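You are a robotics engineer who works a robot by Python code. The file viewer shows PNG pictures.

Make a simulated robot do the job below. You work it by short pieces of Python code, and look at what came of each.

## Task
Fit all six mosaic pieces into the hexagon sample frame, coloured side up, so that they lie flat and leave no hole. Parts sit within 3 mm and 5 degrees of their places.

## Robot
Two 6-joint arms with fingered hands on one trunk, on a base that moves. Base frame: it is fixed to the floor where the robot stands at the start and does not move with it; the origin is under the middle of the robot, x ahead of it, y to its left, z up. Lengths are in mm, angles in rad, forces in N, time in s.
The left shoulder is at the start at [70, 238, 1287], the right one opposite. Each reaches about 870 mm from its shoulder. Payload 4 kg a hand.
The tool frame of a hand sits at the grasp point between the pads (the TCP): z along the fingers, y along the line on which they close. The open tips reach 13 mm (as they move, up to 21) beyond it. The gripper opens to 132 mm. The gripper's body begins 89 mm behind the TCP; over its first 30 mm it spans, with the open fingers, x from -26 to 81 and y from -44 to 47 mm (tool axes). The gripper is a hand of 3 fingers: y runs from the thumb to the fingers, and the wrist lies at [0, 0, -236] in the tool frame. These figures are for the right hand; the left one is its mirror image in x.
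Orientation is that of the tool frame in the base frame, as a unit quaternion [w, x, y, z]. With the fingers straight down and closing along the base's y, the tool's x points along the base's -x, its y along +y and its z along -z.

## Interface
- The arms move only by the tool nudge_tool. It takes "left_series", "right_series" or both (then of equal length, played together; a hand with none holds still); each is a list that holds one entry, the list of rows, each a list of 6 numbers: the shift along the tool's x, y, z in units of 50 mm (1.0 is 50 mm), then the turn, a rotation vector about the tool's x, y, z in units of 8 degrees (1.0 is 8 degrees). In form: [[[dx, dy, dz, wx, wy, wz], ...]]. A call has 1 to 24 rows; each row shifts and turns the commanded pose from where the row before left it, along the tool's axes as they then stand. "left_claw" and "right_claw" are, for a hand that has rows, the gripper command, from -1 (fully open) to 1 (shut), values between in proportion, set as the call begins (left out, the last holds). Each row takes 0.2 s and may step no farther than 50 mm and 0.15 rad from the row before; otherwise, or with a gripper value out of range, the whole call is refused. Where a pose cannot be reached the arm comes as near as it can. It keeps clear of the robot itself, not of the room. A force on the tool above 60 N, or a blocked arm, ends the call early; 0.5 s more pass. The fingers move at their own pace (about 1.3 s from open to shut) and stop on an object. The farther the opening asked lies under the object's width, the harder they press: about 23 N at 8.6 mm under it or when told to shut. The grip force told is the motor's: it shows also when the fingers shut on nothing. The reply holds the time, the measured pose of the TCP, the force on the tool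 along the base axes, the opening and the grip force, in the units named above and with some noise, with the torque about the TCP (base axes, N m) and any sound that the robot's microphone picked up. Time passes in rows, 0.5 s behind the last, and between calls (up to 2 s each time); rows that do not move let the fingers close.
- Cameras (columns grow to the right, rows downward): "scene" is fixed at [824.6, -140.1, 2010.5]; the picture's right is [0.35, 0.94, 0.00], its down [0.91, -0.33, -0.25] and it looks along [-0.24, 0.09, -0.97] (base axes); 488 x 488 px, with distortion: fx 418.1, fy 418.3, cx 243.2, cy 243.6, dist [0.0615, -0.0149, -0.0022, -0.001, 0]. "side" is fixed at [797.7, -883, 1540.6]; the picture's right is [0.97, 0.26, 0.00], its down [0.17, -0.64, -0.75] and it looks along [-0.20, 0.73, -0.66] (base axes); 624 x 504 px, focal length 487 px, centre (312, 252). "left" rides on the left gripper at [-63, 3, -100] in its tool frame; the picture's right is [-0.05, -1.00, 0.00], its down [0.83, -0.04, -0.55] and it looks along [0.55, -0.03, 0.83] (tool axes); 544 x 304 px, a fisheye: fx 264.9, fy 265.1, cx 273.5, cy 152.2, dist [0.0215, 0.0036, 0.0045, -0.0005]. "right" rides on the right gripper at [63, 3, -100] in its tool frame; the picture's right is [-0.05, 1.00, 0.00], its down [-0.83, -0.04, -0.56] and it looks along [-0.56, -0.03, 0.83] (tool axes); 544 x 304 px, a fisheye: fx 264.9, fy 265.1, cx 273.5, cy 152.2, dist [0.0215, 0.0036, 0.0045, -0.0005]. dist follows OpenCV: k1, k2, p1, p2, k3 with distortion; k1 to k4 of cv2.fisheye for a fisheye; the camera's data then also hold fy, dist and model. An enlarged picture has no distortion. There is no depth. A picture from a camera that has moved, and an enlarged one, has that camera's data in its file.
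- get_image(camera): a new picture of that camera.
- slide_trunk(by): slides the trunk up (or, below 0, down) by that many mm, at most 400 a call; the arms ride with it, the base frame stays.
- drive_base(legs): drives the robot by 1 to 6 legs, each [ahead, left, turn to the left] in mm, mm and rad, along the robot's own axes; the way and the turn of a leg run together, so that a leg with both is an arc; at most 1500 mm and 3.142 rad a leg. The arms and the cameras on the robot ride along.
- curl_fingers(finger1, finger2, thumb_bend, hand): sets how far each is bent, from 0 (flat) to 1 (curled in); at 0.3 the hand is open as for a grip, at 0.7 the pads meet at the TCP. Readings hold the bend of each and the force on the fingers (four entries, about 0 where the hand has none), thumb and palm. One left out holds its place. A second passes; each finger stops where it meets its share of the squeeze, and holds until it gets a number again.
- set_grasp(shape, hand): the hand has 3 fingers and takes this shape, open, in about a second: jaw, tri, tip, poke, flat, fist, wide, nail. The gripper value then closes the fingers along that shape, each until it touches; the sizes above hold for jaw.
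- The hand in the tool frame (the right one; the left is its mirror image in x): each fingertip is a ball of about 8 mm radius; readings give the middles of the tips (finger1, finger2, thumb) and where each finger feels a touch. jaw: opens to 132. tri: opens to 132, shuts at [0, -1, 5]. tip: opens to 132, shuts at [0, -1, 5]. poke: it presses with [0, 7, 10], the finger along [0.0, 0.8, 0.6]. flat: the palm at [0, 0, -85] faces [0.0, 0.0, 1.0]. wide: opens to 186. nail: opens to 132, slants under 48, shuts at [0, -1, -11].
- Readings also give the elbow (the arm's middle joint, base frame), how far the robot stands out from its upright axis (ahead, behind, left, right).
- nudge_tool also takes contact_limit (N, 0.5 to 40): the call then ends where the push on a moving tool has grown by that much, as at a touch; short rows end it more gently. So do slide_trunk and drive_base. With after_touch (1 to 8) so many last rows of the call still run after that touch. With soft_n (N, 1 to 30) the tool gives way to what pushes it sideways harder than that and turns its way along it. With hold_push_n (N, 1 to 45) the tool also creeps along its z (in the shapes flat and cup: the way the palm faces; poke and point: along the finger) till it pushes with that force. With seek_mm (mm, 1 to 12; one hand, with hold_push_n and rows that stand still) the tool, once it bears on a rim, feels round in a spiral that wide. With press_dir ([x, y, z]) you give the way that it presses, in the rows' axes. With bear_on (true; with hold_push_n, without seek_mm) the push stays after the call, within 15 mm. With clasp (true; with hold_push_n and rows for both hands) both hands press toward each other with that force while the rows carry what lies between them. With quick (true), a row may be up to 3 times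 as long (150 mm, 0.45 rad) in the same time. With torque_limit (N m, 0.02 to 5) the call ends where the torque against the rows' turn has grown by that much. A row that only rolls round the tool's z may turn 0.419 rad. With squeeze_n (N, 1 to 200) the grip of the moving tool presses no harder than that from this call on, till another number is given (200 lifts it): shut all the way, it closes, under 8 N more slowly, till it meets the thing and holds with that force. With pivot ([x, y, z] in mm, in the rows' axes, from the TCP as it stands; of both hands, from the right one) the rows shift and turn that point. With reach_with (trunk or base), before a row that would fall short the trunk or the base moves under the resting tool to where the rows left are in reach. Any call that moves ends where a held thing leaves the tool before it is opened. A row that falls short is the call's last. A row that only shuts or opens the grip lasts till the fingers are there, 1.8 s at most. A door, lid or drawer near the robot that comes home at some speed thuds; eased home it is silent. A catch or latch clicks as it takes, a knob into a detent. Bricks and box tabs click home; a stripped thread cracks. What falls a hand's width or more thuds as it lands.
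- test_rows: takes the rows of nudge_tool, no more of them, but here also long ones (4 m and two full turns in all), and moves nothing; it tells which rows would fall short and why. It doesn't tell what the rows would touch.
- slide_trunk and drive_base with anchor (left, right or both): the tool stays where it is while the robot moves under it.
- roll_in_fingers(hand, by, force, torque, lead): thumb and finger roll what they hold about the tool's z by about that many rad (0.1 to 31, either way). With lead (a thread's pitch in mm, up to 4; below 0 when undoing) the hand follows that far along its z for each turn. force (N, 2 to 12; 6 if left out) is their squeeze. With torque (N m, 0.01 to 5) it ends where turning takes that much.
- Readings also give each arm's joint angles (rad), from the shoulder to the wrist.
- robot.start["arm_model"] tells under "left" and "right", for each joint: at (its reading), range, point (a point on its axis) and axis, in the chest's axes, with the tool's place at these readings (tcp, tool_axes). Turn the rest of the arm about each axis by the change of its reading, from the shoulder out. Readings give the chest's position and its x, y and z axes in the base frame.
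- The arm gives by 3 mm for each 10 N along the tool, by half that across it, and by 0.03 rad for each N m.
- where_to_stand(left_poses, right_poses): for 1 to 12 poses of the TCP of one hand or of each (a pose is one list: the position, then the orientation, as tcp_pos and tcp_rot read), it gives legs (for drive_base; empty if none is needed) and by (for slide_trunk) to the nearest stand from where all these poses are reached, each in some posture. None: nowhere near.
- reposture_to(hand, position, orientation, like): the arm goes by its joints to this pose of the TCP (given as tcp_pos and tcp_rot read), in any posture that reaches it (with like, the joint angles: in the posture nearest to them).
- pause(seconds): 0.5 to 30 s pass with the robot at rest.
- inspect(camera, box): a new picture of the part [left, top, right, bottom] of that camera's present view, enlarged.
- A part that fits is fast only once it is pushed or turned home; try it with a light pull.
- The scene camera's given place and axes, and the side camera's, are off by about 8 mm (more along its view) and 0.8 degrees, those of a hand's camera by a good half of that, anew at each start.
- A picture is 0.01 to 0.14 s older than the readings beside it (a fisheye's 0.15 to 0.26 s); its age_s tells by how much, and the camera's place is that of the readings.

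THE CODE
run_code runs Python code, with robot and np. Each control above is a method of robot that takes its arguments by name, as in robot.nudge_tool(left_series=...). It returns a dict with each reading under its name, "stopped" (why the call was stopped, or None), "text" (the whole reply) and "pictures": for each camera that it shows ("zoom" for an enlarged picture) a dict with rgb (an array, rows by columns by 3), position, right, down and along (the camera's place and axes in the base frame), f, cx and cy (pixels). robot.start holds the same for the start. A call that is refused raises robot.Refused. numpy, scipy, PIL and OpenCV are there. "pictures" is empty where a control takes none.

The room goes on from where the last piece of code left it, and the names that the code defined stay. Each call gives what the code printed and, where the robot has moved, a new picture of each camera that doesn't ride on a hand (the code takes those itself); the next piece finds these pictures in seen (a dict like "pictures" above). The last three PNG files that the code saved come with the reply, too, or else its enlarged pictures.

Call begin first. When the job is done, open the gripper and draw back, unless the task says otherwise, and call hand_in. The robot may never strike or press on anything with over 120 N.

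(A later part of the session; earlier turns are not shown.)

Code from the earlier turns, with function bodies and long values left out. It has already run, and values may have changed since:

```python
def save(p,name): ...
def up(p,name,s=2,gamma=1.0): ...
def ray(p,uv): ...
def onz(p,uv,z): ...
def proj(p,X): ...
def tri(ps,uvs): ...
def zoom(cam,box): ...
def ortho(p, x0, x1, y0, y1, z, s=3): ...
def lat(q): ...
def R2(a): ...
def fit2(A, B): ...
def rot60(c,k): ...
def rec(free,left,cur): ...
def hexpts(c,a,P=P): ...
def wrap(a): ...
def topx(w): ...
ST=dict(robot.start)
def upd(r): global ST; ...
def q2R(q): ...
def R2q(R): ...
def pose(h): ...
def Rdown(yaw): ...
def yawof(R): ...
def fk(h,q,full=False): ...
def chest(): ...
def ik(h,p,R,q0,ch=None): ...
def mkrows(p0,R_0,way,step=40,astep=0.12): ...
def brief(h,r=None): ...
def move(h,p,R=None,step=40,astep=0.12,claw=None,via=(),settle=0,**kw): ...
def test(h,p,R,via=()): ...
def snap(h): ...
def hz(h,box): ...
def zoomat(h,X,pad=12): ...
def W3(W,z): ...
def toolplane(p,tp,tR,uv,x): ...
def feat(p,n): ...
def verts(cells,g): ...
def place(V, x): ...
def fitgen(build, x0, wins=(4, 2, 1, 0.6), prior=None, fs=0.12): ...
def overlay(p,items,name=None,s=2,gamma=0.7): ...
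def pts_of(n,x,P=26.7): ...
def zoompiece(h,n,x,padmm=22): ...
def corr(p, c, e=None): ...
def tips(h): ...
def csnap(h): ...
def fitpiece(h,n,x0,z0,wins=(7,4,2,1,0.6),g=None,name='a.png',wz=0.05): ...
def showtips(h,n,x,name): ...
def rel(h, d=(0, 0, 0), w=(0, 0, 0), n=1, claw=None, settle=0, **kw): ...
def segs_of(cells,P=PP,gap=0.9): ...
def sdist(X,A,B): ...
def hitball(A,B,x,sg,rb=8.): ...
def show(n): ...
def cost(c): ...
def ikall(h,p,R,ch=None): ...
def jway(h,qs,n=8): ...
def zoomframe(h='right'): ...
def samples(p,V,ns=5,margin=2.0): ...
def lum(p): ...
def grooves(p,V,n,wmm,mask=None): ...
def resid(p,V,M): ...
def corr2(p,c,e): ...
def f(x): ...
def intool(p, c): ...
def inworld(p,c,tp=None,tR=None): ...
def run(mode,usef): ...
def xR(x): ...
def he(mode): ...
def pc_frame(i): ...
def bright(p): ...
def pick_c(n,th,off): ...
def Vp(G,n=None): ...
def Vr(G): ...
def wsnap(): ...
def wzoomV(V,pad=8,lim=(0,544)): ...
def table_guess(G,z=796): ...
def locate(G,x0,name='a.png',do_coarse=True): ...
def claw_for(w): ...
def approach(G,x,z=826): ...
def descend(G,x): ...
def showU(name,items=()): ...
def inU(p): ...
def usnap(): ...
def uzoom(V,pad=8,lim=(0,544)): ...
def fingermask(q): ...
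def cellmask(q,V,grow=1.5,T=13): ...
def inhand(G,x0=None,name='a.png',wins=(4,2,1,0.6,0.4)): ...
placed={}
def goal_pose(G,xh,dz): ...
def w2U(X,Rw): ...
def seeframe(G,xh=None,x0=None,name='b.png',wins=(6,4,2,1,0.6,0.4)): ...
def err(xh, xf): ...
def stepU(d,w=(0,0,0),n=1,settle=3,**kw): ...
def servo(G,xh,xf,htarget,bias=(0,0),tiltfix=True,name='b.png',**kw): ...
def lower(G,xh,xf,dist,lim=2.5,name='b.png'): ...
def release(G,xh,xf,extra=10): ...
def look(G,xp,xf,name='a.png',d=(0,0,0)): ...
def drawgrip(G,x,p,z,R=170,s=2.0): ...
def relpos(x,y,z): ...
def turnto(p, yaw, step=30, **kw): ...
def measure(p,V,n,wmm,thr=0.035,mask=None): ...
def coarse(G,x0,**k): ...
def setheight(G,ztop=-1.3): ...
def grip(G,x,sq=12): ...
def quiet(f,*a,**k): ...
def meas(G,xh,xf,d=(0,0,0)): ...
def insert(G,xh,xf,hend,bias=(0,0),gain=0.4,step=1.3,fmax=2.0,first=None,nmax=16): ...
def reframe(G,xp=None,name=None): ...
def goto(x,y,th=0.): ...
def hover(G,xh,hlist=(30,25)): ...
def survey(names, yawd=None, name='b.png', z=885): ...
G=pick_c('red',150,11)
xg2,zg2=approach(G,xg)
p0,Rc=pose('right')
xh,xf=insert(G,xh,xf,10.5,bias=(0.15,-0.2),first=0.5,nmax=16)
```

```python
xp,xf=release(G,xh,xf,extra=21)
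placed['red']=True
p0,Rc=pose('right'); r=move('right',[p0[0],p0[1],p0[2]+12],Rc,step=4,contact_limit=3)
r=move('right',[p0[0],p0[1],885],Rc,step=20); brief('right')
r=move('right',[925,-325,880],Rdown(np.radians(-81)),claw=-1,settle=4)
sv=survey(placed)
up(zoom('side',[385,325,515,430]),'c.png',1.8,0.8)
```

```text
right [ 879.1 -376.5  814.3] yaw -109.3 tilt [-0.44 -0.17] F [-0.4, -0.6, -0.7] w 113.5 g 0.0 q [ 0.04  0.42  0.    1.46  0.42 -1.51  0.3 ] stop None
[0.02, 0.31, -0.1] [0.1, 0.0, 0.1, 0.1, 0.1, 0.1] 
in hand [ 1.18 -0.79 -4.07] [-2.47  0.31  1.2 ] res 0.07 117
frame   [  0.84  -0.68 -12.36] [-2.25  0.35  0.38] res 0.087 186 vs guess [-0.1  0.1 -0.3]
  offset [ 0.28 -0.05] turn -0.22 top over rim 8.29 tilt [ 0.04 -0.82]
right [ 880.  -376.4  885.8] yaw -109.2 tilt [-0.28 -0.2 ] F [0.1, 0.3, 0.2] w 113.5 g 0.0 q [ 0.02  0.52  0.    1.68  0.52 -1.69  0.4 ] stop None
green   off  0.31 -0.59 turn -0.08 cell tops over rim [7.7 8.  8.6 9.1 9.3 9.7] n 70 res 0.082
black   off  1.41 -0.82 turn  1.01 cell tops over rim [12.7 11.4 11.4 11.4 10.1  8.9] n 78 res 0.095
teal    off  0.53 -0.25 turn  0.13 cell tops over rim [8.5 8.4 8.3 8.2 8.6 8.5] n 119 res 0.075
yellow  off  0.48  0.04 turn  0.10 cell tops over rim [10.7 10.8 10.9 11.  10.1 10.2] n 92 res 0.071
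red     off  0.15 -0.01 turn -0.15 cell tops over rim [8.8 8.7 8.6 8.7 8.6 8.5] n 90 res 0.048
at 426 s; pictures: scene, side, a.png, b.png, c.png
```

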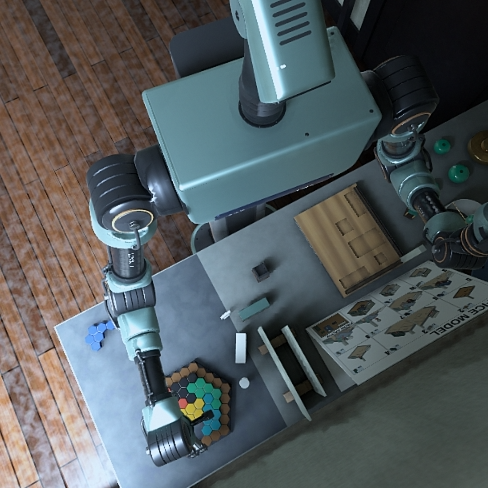

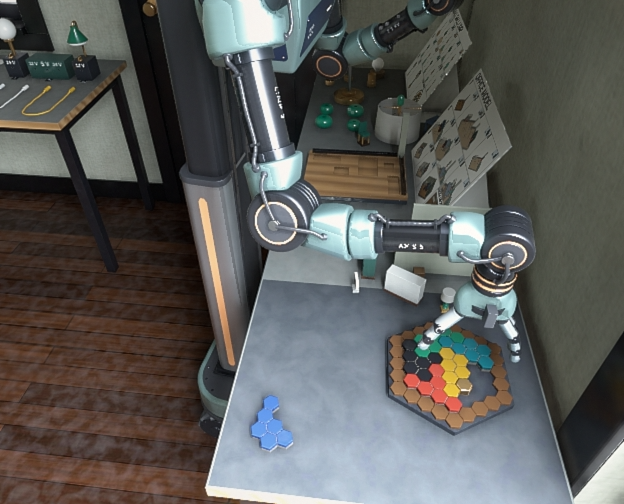

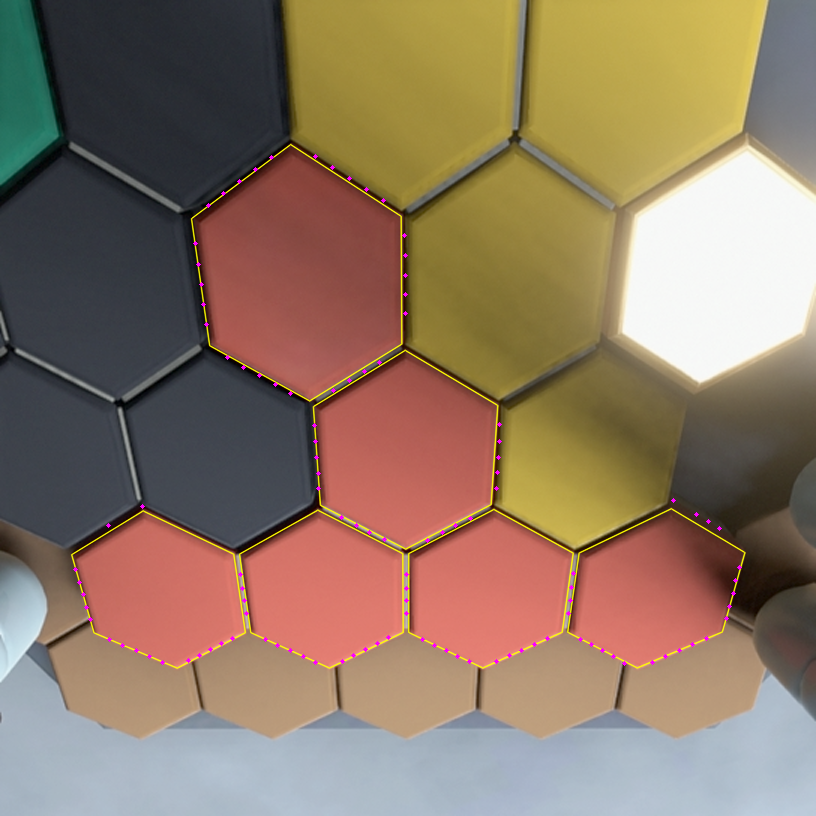

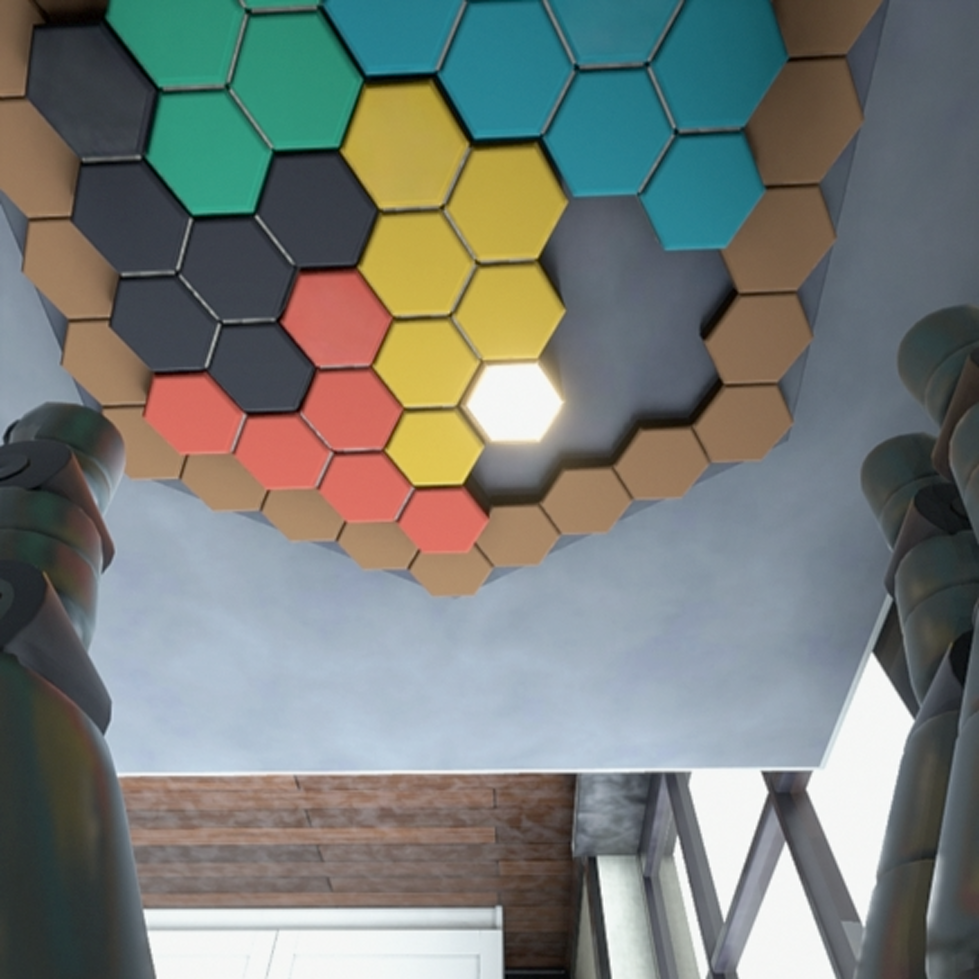

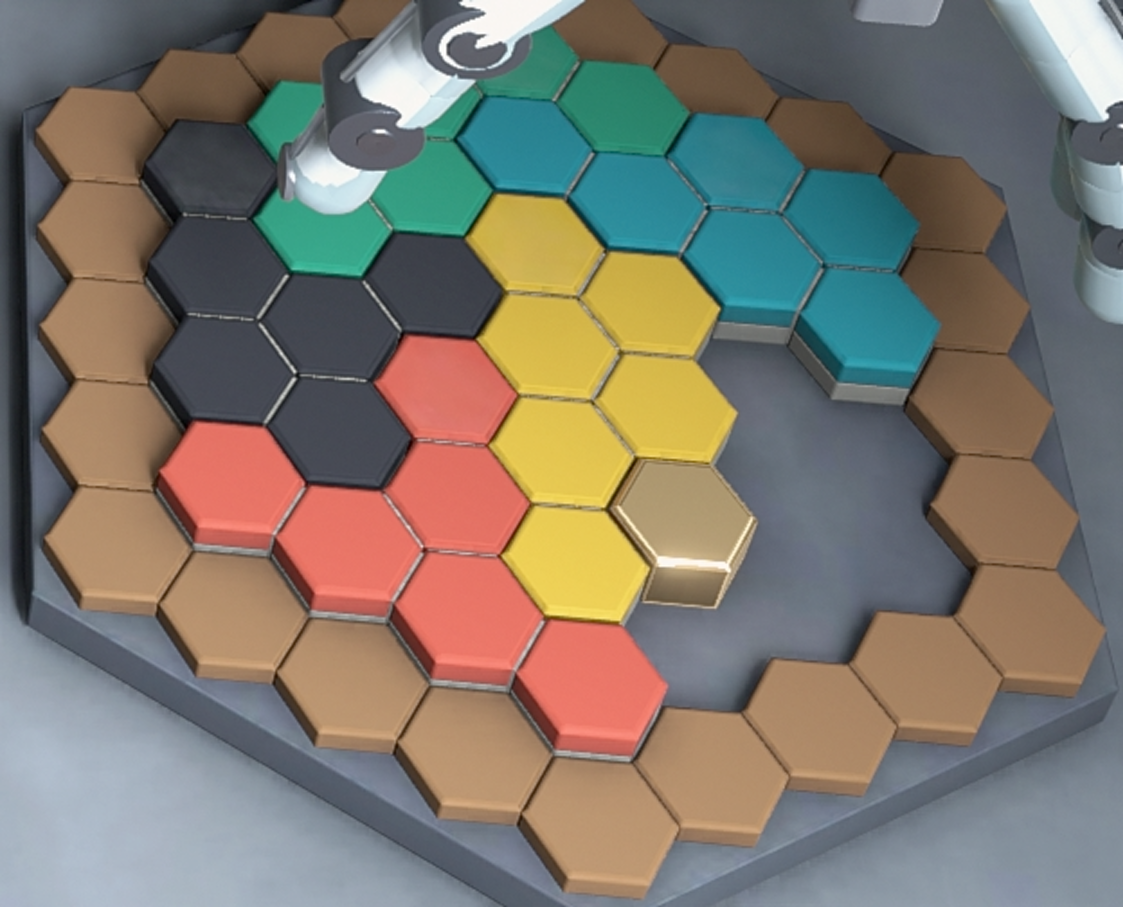

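```python
G=pick_c('blue',180,6.6); x0=table_guess(G); yaw=x0[3]+G['th']; print(x0,np.degrees(wrap(yaw)),G['span'])
turnto(relpos(365,-345,890),yaw,claw=claw_for(56)); brief('right')
goto(270,-150)
r=move('right',[x0[0]-20*np.cos(yaw),x0[1]-20*np.sin(yaw),880],Rdown(yaw),settle=3); brief('right')
xg,zg=locate(G,x0)
xg2,zg2=approach(G,xg); showU('b.png')
```

```text
[ 6.22380061e+02 -5.03074393e+02  7.96000000e+02 -5.99893430e-01] 145.62863829638374 55.15471698113208
right [ 822.9 -330.7  891.2] yaw 145.6 tilt [-0.04  0.25] F [-1.1, -0.2, -0.4] w 56.0 g 0.1 q [-0.17  0.49  0.    1.93  0.49 -1.72  2.35] stop None
base [266.6, -145.0, 0.01] None
right [ 638.9 -514.   879.1] yaw 145.7 tilt [-0.04  0.25] F [0.8, -0.1, -0.7] w 56.0 g 0.0 q [-0.18  0.56  0.    1.87  0.56 -1.64  2.34] stop None
blue [ 616.45 -503.01  796.88] -34.52 res 0.048 133
right [ 616.9 -503.3  824.2] yaw 145.7 tilt [ 0.12 -0.4 ] F [-0.7, 0.2, -0.4] w 56.0 g 0.0 q [-0.24  0.45  0.    1.79  0.43 -1.52  2.28] stop None
blue [ 616.33 -504.52  795.35] -34.54 res 0.074 127
shift [-0.1 -1.5 -1.5] -0.0
at 435 s; pictures: scene, side, a.png, b.png
```

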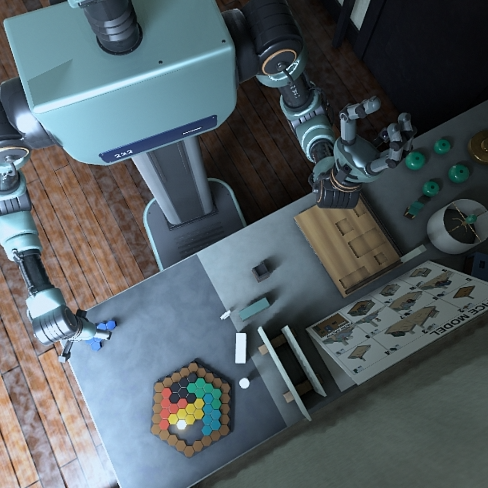

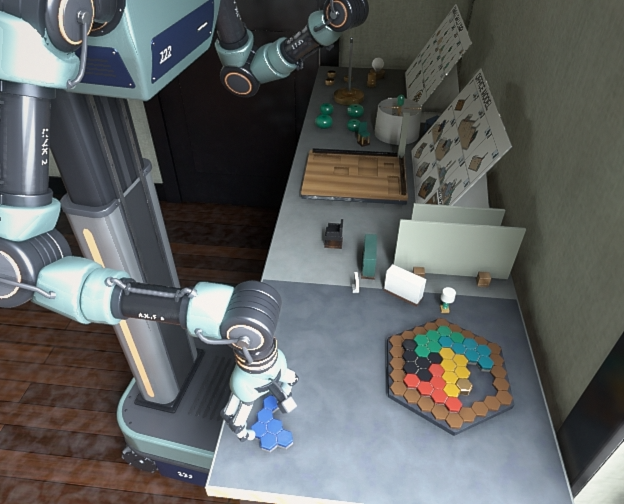

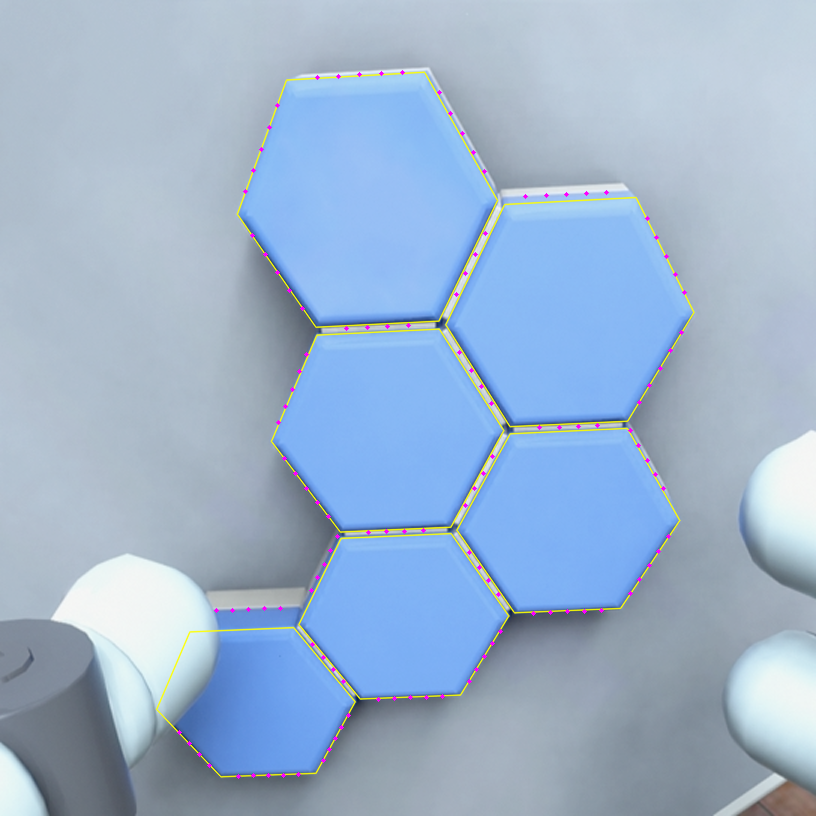

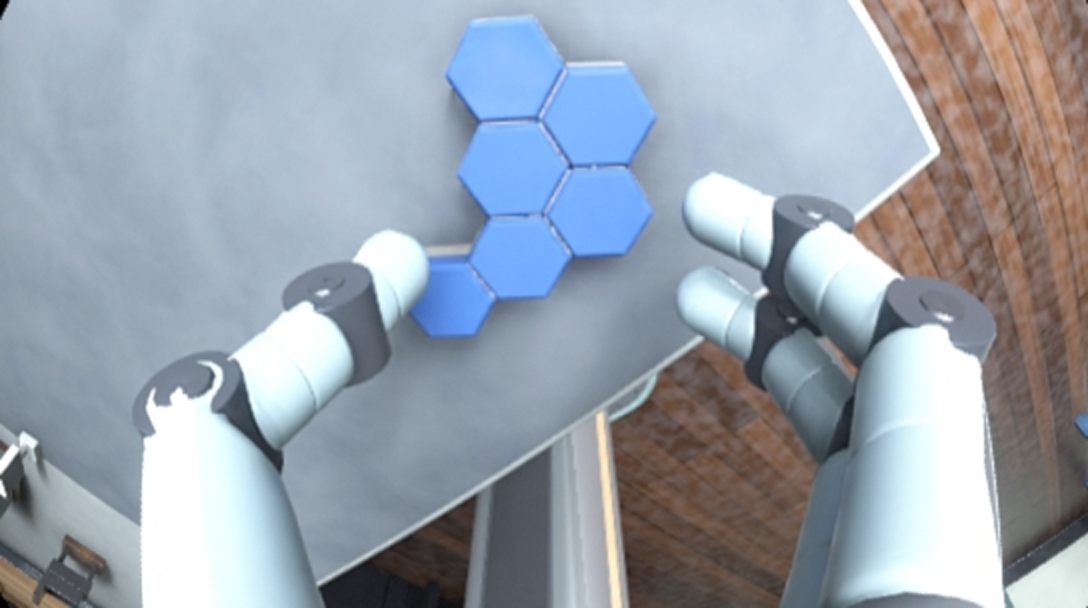

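```python
r=descend(G,xg2)
if pose('right')[0][2]<797.5:
    x=setheight(G,-1.5); xh=grip(G,x,sq=14); up(zoom('side',[220,375,320,460]),'c.png',1.5,0.7)
    upd(robot.pause(seconds=2)); xh=inhand(G,xh,name=None,wins=(2,1,0.6,0.4))
```

```text
STOPPED stopped in row 11 (right hand): the force on the tool changed by as much as was asked; the commanded pose now 
right [ 616.4 -503.7  793.7] yaw 145.2 tilt [ 0.11 -0.03] F [-0.2, -0.2, 0.1] w 56.0 g 0.0 q [-0.23  0.41  0.    1.69  0.4  -1.44  2.24] stop stopped in row 11 (right hand): the force on the tool changed by as much as was asked; the commanded pose now lies on the row's line, as far along as the tool got
[[12.0, 36.5, 5.4], [-11.8, 35.7, 5.5], [0.2, -36.9, 3.5]] [0.1, 0.0, 0.0, 0.0, 0.0, 0.0]
in hand [-0.38 -0.17  2.37] [ 0.26  0.37 -0.41] res 0.076 126
in hand [-0.02 -0.82 -1.02] [ 0.26  0.37 -0.41] res 0.071 124
in hand [-0.17 -0.13 -1.98] [-0.2   0.36 -0.4 ] res 0.072 124
in hand [-0.18  0.01 -2.07] [-0.23  0.37 -0.39] res 0.068 124
right [ 616.9 -504.2  798.2] yaw 145.8 tilt [0.25 0.04] F [0.3, 1.0, 0.6] w 36.9 g 10.0 q [-0.23  0.42  0.    1.7   0.41 -1.46  2.23] stop None
[[12.2, 26.2, 4.9], [-12.0, 27.3, 4.5], [-0.5, -26.4, 4.3]] [3.9, 4.2, 0.1, 0.1, 7.9, 0.0]
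in hand [-0.53  0.38 -2.03] [-0.73  0.6  -0.48] res 0.077 97
STOPPED stopped in row 4 (right hand): the held thing left the tool; the commanded pose is now the measured one
right [ 616.6 -503.9  812.8] yaw 145.7 tilt [0.03 0.11] F [0.5, 0.2, 0.0] w 18.3 g 0.0 q [-0.24  0.44  0.    1.74  0.43 -1.49  2.26] stop stopped in row 4 (right hand): the held thing left the tool; the commanded pose is now the measured one
Traceback (most recent call last):
  File "code84", line 4, in <module>
    x=setheight(G,-1.5); xh=grip(G,x,sq=14); up(zoom('side',[220,375,320,460]),'c.png',1.5,0.7)
                            ~~~~^^^^^^^^^^^
  File "code56", line 12, in grip
    r=rel('right',(0,0,-24),n=4,settle=3); brief('right'); print(r['right_fingertips'],r['right_finger forces'],r['right_mean force'])
                                                                                                                ~^^^^^^^^^^^^^^^^^^^^
KeyError: 'right_mean force'
at 445 s; pictures: scene, side, 988_zoom.png, 991_zoom.png, 994_zoom.png
```

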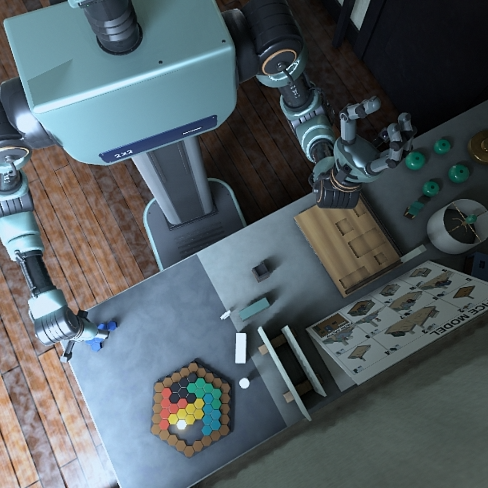

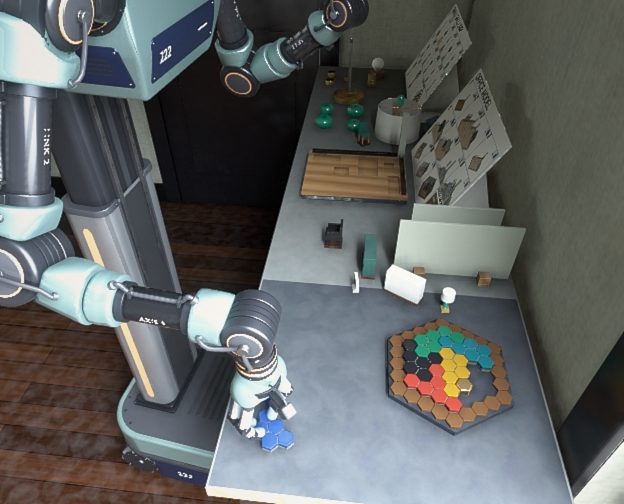

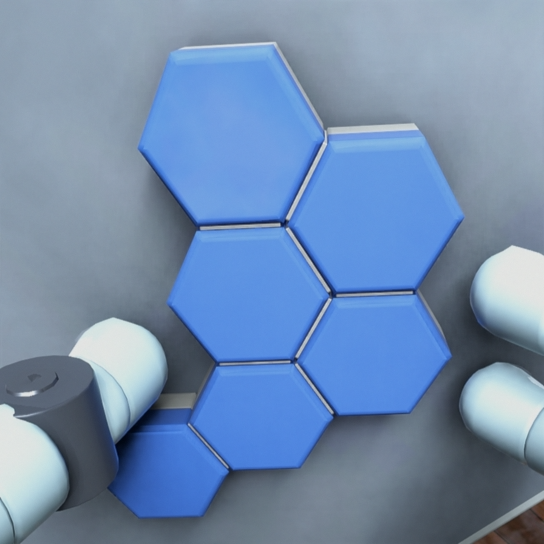

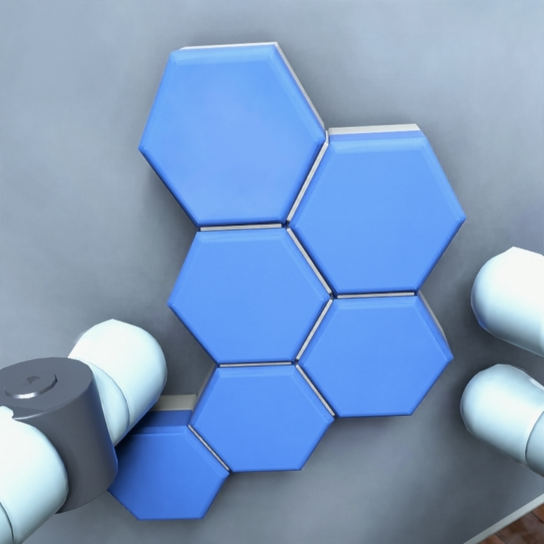

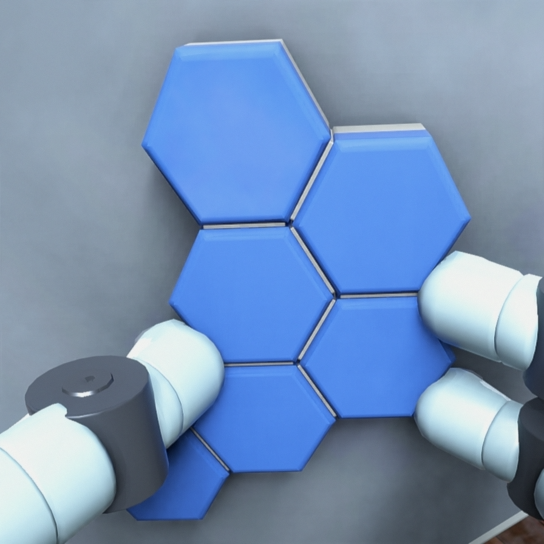

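```python
print([l for l in ST['text'].split('\n') if 'sound' in l or 'hear' in l])
p0,Rc=pose('right'); r=move('right',[p0[0],p0[1],850],Rc,step=15)
r=rel('right',n=5,claw=claw_for(56)); brief('right')
xg,zg=locate(G,xg2); print('moved',(xg-xg2)[:3].round(1),np.degrees(xg[3]-xg2[3]).round(1))
up(zoom('side',[220,375,320,460]),'c.png',1.5,0.7)
```

```text
[]
right [ 617.7 -503.6  848.3] yaw 145.7 tilt [0.14 0.08] F [-0.3, -0.3, 0.7] w 55.8 g 0.0 q [-0.25  0.5   0.    1.86  0.49 -1.57  2.32] stop None
blue [ 619.4  -503.43  796.44] -35.82 res 0.087 126
moved [3.1 1.1 1.1] -1.3
at 448 s; pictures: scene, side, a.png, c.png
```

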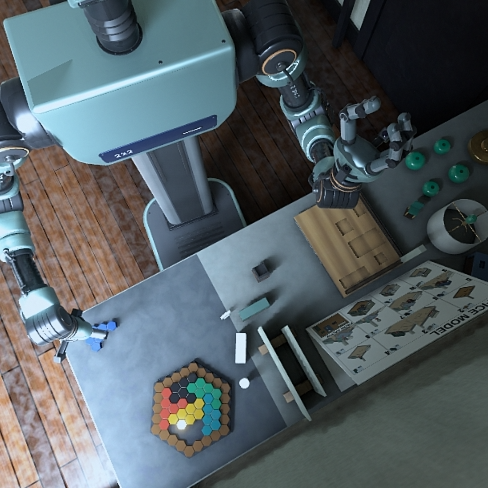

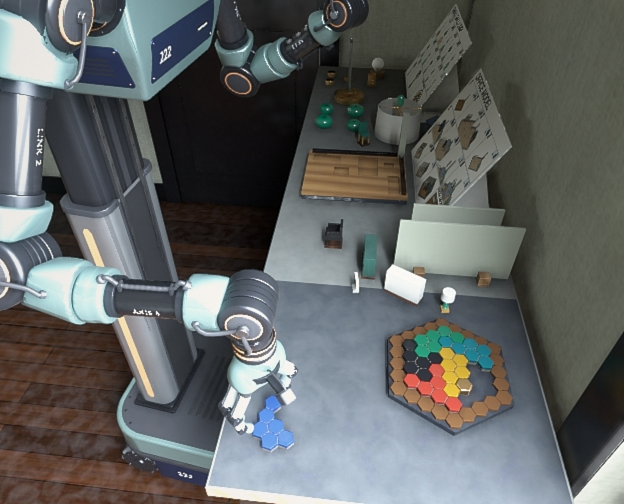

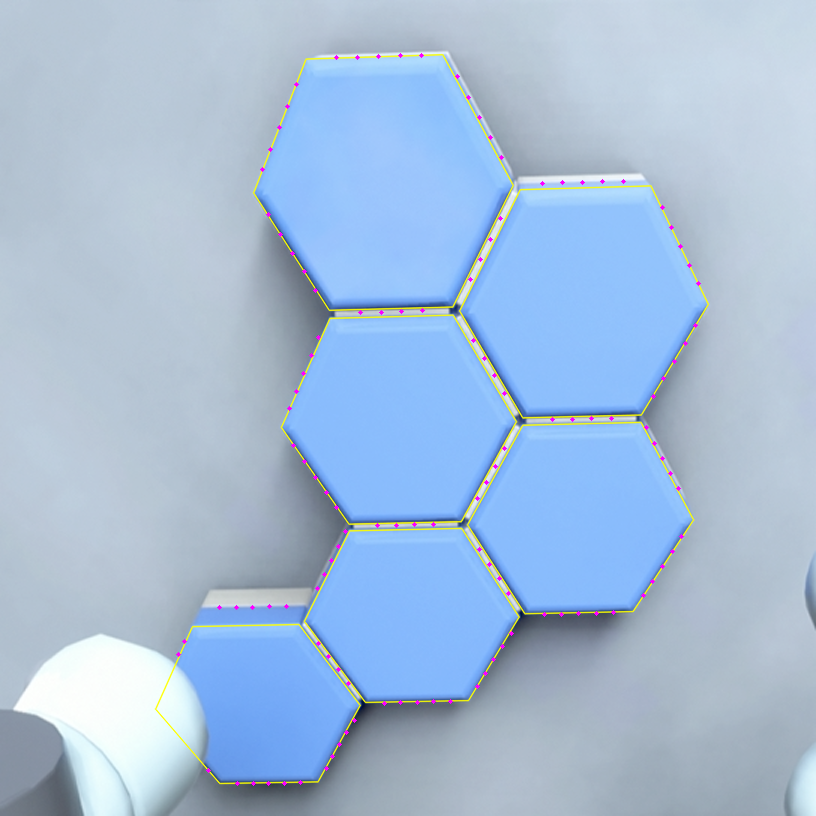

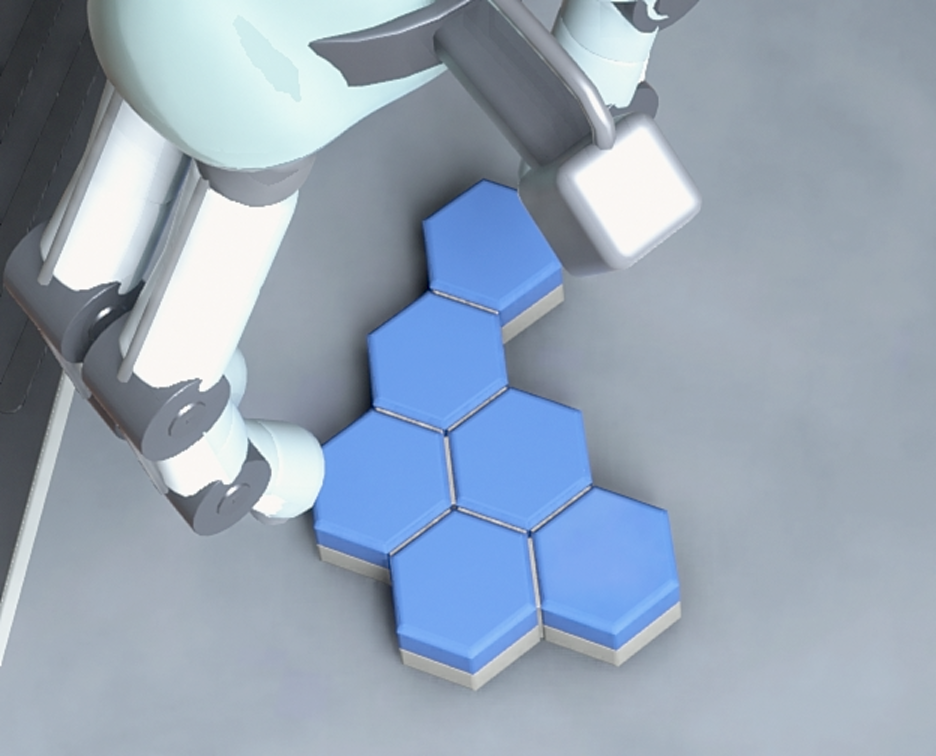

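```python
xg2,zg2=approach(G,xg); r=descend(G,xg2)
if pose('right')[0][2]<797.5:
    x=setheight(G,-0.3)
    if x[2]<-0.8:
        stepU((0,0,-1.1)); x=inhand(G,x,name=None,wins=(2,1,0.6,0.4))
    r=rel('right',claw=1,n=14,squeeze_n=12); brief('right'); print(r['right_fingertips'],r['right_finger forces'])
    xh=inhand(G,x,name=None,wins=(3,2,1,0.6,0.4))
    r=rel('right',(0,0,-6),n=3,settle=10); brief('right'); print(r['right_fingertips'],r['right_finger forces'],r.get('right_mean force'))
    xh=inhand(G,xh,wins=(2,1,0.6,0.4)); up(zoom('side',[220,375,320,460]),'c.png',1.5,0.7)
```

```text
right [ 619.  -503.6  826.6] yaw 144.4 tilt [ 0. -0.] F [-0.4, 0.0, 0.5] w 55.8 g 0.0 q [-0.24  0.46  0.    1.78  0.45 -1.52  2.3 ] stop None
blue [ 618.57 -503.19  796.29] -35.8 res 0.074 127
shift [-0.8  0.2 -0.2] 0.0
STOPPED stopped in row 9 (right hand): the force on the tool changed by as much as was asked; the commanded pose now l
right [ 617.  -503.8  795.7] yaw 144.0 tilt [-0.11  0.04] F [0.1, 0.3, -0.6] w 56.1 g 0.2 q [-0.22  0.4   0.    1.68  0.4  -1.45  2.26] stop stopped in row 9 (right hand): the force on the tool changed by as much as was asked; the commanded pose now lies on the row's line, as far along as the tool got
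[[11.6, 35.6, 5.4], [-11.9, 35.2, 5.0], [-0.4, -37.0, 4.6]] [0.1, 0.0, 0.0, 0.1, 0.0, 0.1]
in hand [-1.11  0.29  2.16] [ 0.28  0.29 -0.24] res 0.066 126
in hand [-0.2  -0.6  -0.11] [-0.21  0.26 -0.22] res 0.07 124
right [ 618.4 -503.2  796.6] yaw 144.5 tilt [-0.11  0.03] F [0.0, 0.0, 0.1] w 36.5 g 8.3 q [-0.22  0.41  0.    1.69  0.4  -1.46  2.25] stop None
[[11.6, 27.1, 4.4], [-11.9, 26.5, 5.0], [-0.4, -26.8, 4.4]] [3.7, 3.6, 0.0, 0.1, 7.1, 0.0]
in hand [-0.47 -0.35  0.02] [-0.62  0.42 -0.26] res 0.079 97
right [ 617.8 -504.9  802.7] yaw 144.5 tilt [-0.11  0.03] F [-0.1, 0.2, -1.3] w 36.7 g 12.0 q [-0.22  0.42  0.    1.71  0.41 -1.47  2.26] stop None
[[12.2, 25.0, 4.3], [-11.9, 26.5, 5.0], [-0.4, -26.8, 4.4]] [4.9, 5.5, 0.0, 0.0, 10.1, 0.1] [0.08, 0.2, -0.89]
in hand [-0.54 -0.37  0.27] [-0.68  0.63 -0.95] res 0.08 97
at 460 s; pictures: scene, side, a.png, c.png
```

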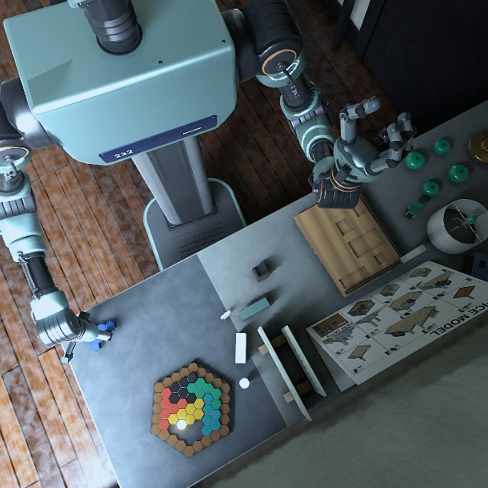

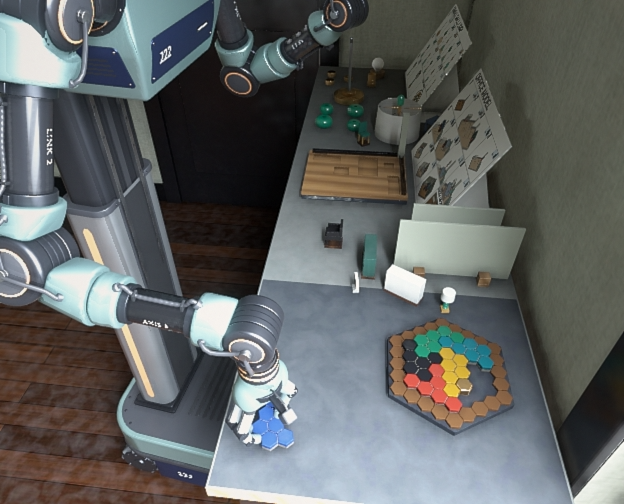

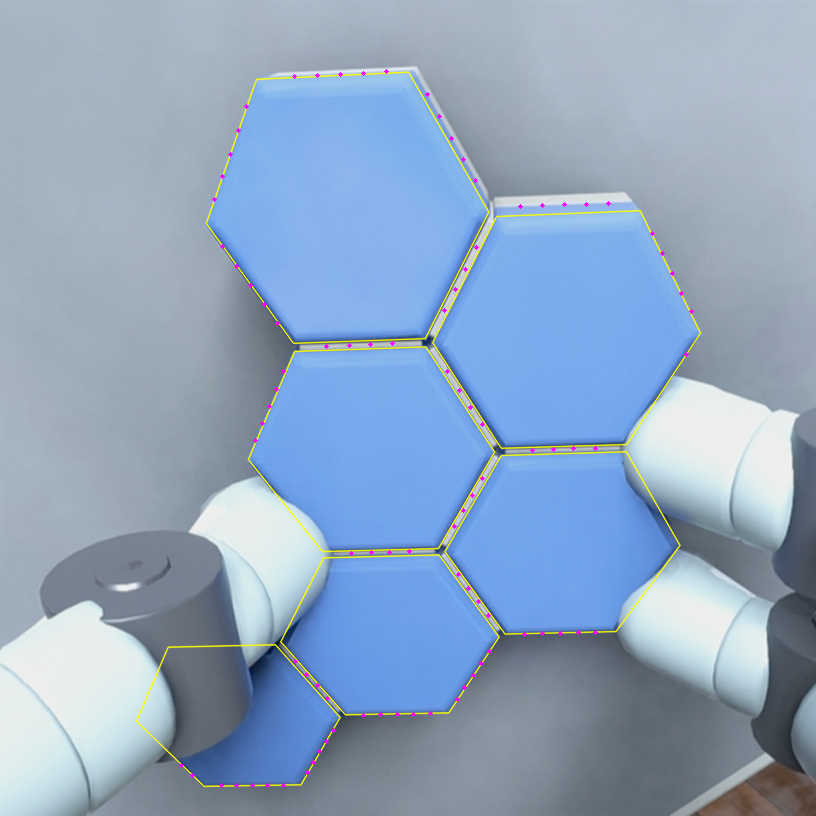

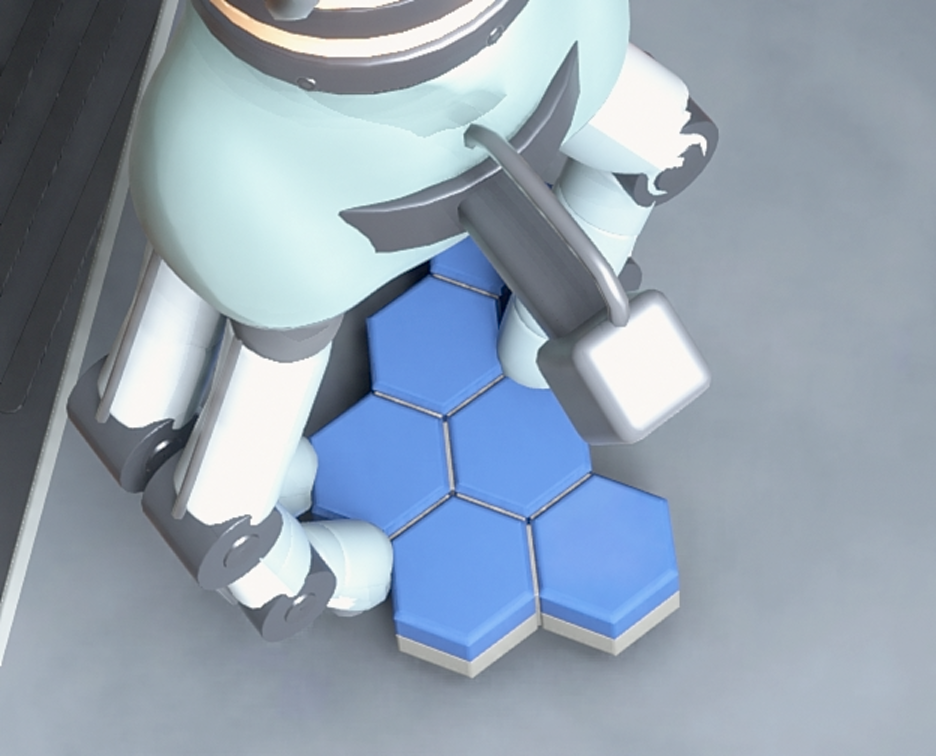

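```python
p0,Rc=pose('right'); r=move('right',[p0[0],p0[1],848],None,step=10); assert not r['stopped']
xh=inhand(G,xh,name=None,wins=(2,1,0.6,0.4))
r=goto(470,5); assert not r['stopped']
xh=inhand(G,xh,name=None,wins=(2,1,0.6,0.4))
p,R=goal_pose(G,xh,50); r=turnto(p,yawof(R),step=15,astep=0.09,settle=3); assert not r['stopped']; brief('right')
xh=inhand(G,xh,wins=(2,1,0.6,0.4)); xf=seeframe(G,xh); e,*_=err(xh,xf); assert np.linalg.norm(e)<8
for h,g in ((31,0.9),(26,0.5)):
    e,da,h0,tl=quiet(err,xh,xf); d=-g*e+xR(xf)[:,2]*(h-h0); w=np.r_[tl[:2]*0.6*g,-da*g]
    stepU(d,w,n=int(np.linalg.norm(d)//8)+1); xh,xf=meas(G,xh,xf,d); err(xh,xf)
xf=seeframe(G,xh,xf,wins=(1,0.5))
up(zoom('side',[415,335,525,425]),'c.png',1.5,0.8)
```

```text
in hand [-0.51 -0.4   0.15] [-0.72  0.54 -0.93] res 0.057 97
base [469.5, 3.6, 0.013] None
in hand [-0.75 -0.35  0.58] [-0.64  0.34 -0.64] res 0.059 93
right [ 966.2 -347.7  850.5] yaw -81.1 tilt [-0.25  0.06] F [-0.7, 0.2, -0.7] w 36.5 g 11.8 q [ 0.24  0.3   0.    1.37  0.29 -1.63 -0.2 ] stop None
in hand [-0.35 -0.43  0.08] [-0.8  -0.15  0.15] res 0.03 96
frame   [ -1.9   -0.97 -48.86] [-0.54  0.27 -0.11] res 0.077 123 vs guess [-0.8 -0.5 -0.1]
  offset [1.64 0.77] turn -0.25 top over rim 48.93 tilt [ 0.41 -0.26]
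  offset [-0.08 -0.72] turn 0.35 top over rim 31.56 tilt [-0.27  0.25]
  offset [0.69 0.19] turn 0.38 top over rim 26.29 tilt [-0.5   0.28]
frame   [ -1.23  -0.68 -25.9 ] [-1.08 -0.23  0.18] res 0.058 160 vs guess [-0. -0. -0.]
at 473 s; pictures: scene, side, a.png, b.png, c.png
```

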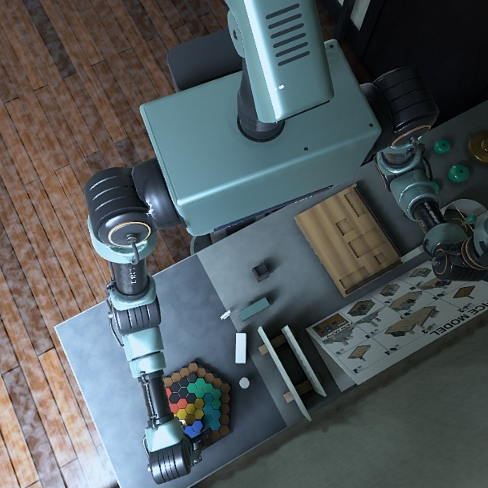

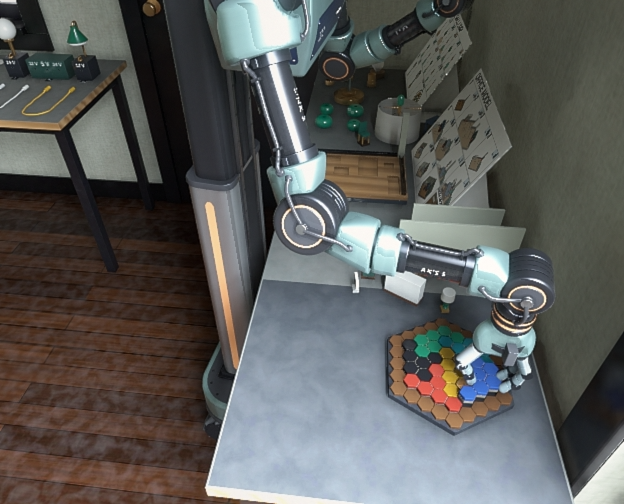

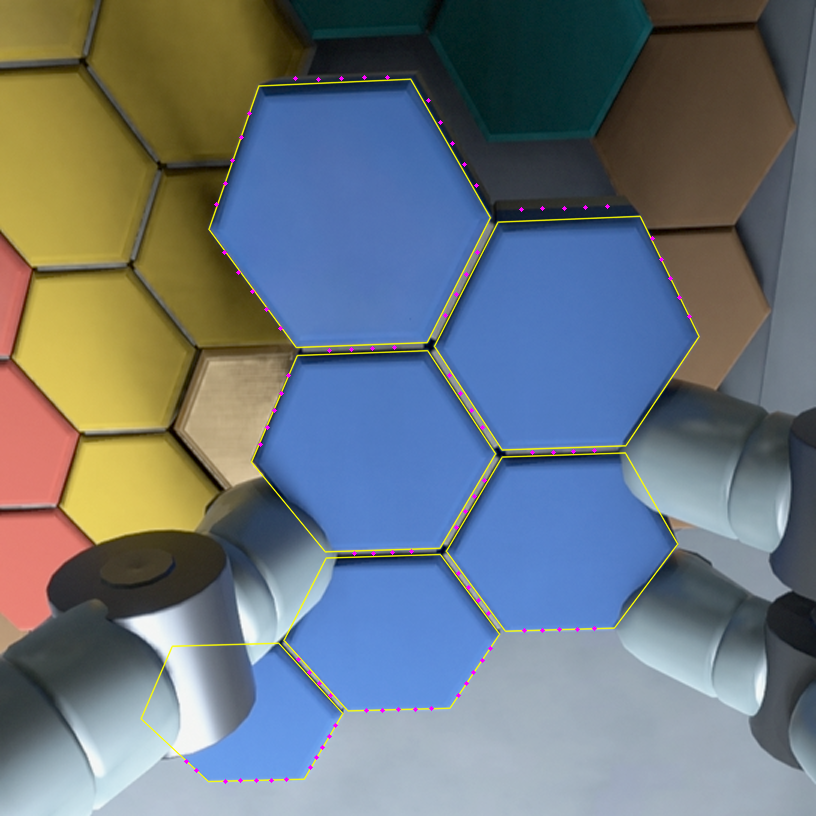

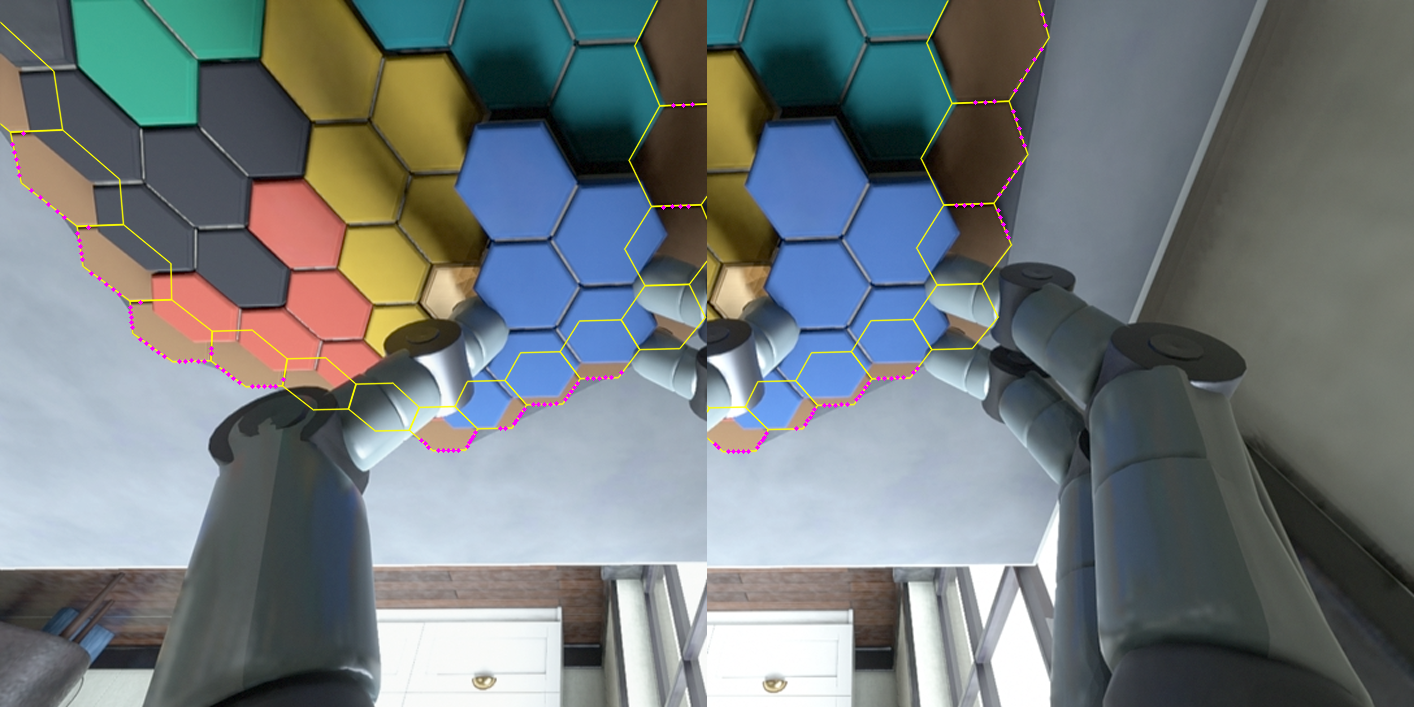

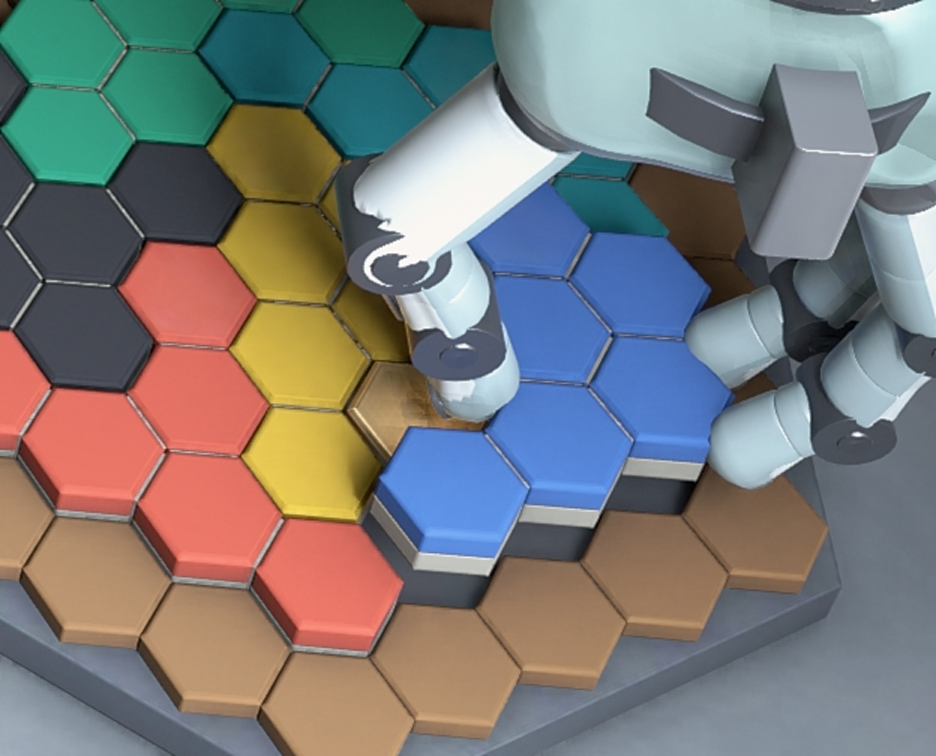

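```python
xh,xf=insert(G,xh,xf,17.0,bias=(0.0,0.15),first=0.6,nmax=10,fmax=1.3)
up(hz('right',[170,10,400,240]),'a.png',1.8,0.8)
up(zoom('side',[415,335,525,425]),'c.png',1.5,0.8); print(ST['right_finger forces'])
```

```text
off -0.05  0.23 turn  0.36 h 24.47 tilt -0.49  0.34 F [-0.2 -0.1 -0.6] hand [-0.4 -0.4  0.4] [ 0.3 -0.2] frz -24.1 
off -0.26  0.10 turn  0.37 h 23.59 tilt -0.52  0.32 F [ 0.1 -0.2 -0.5] hand [-0.5 -0.4  0.4] [ 0.3 -0.2] frz -23.2 
off  0.10  1.01 turn  0.35 h 22.27 tilt -0.52  0.37 F [-0.   0.5 -0.7] hand [-0.5 -0.4  0.4] [ 0.3 -0.2] frz -21.9 
off  0.08 -0.32 turn  0.29 h 20.75 tilt -0.57  0.38 F [ 0.2  0.2 -1.2] hand [-0.5 -0.4  0.4] [ 0.4 -0.2] frz -20.4 
off  0.26  0.38 turn  0.37 h 20.24 tilt -0.28  0.46 F [ 0.4 -0.5  2.1] hand [-0.5 -0.3  0.4] [ 0.2 -0.2] frz -19.8 
[6.1, 5.5, 0.0, 0.1, 14.1, 0.0]
at 480 s; pictures: scene, side, a.png, c.png
```

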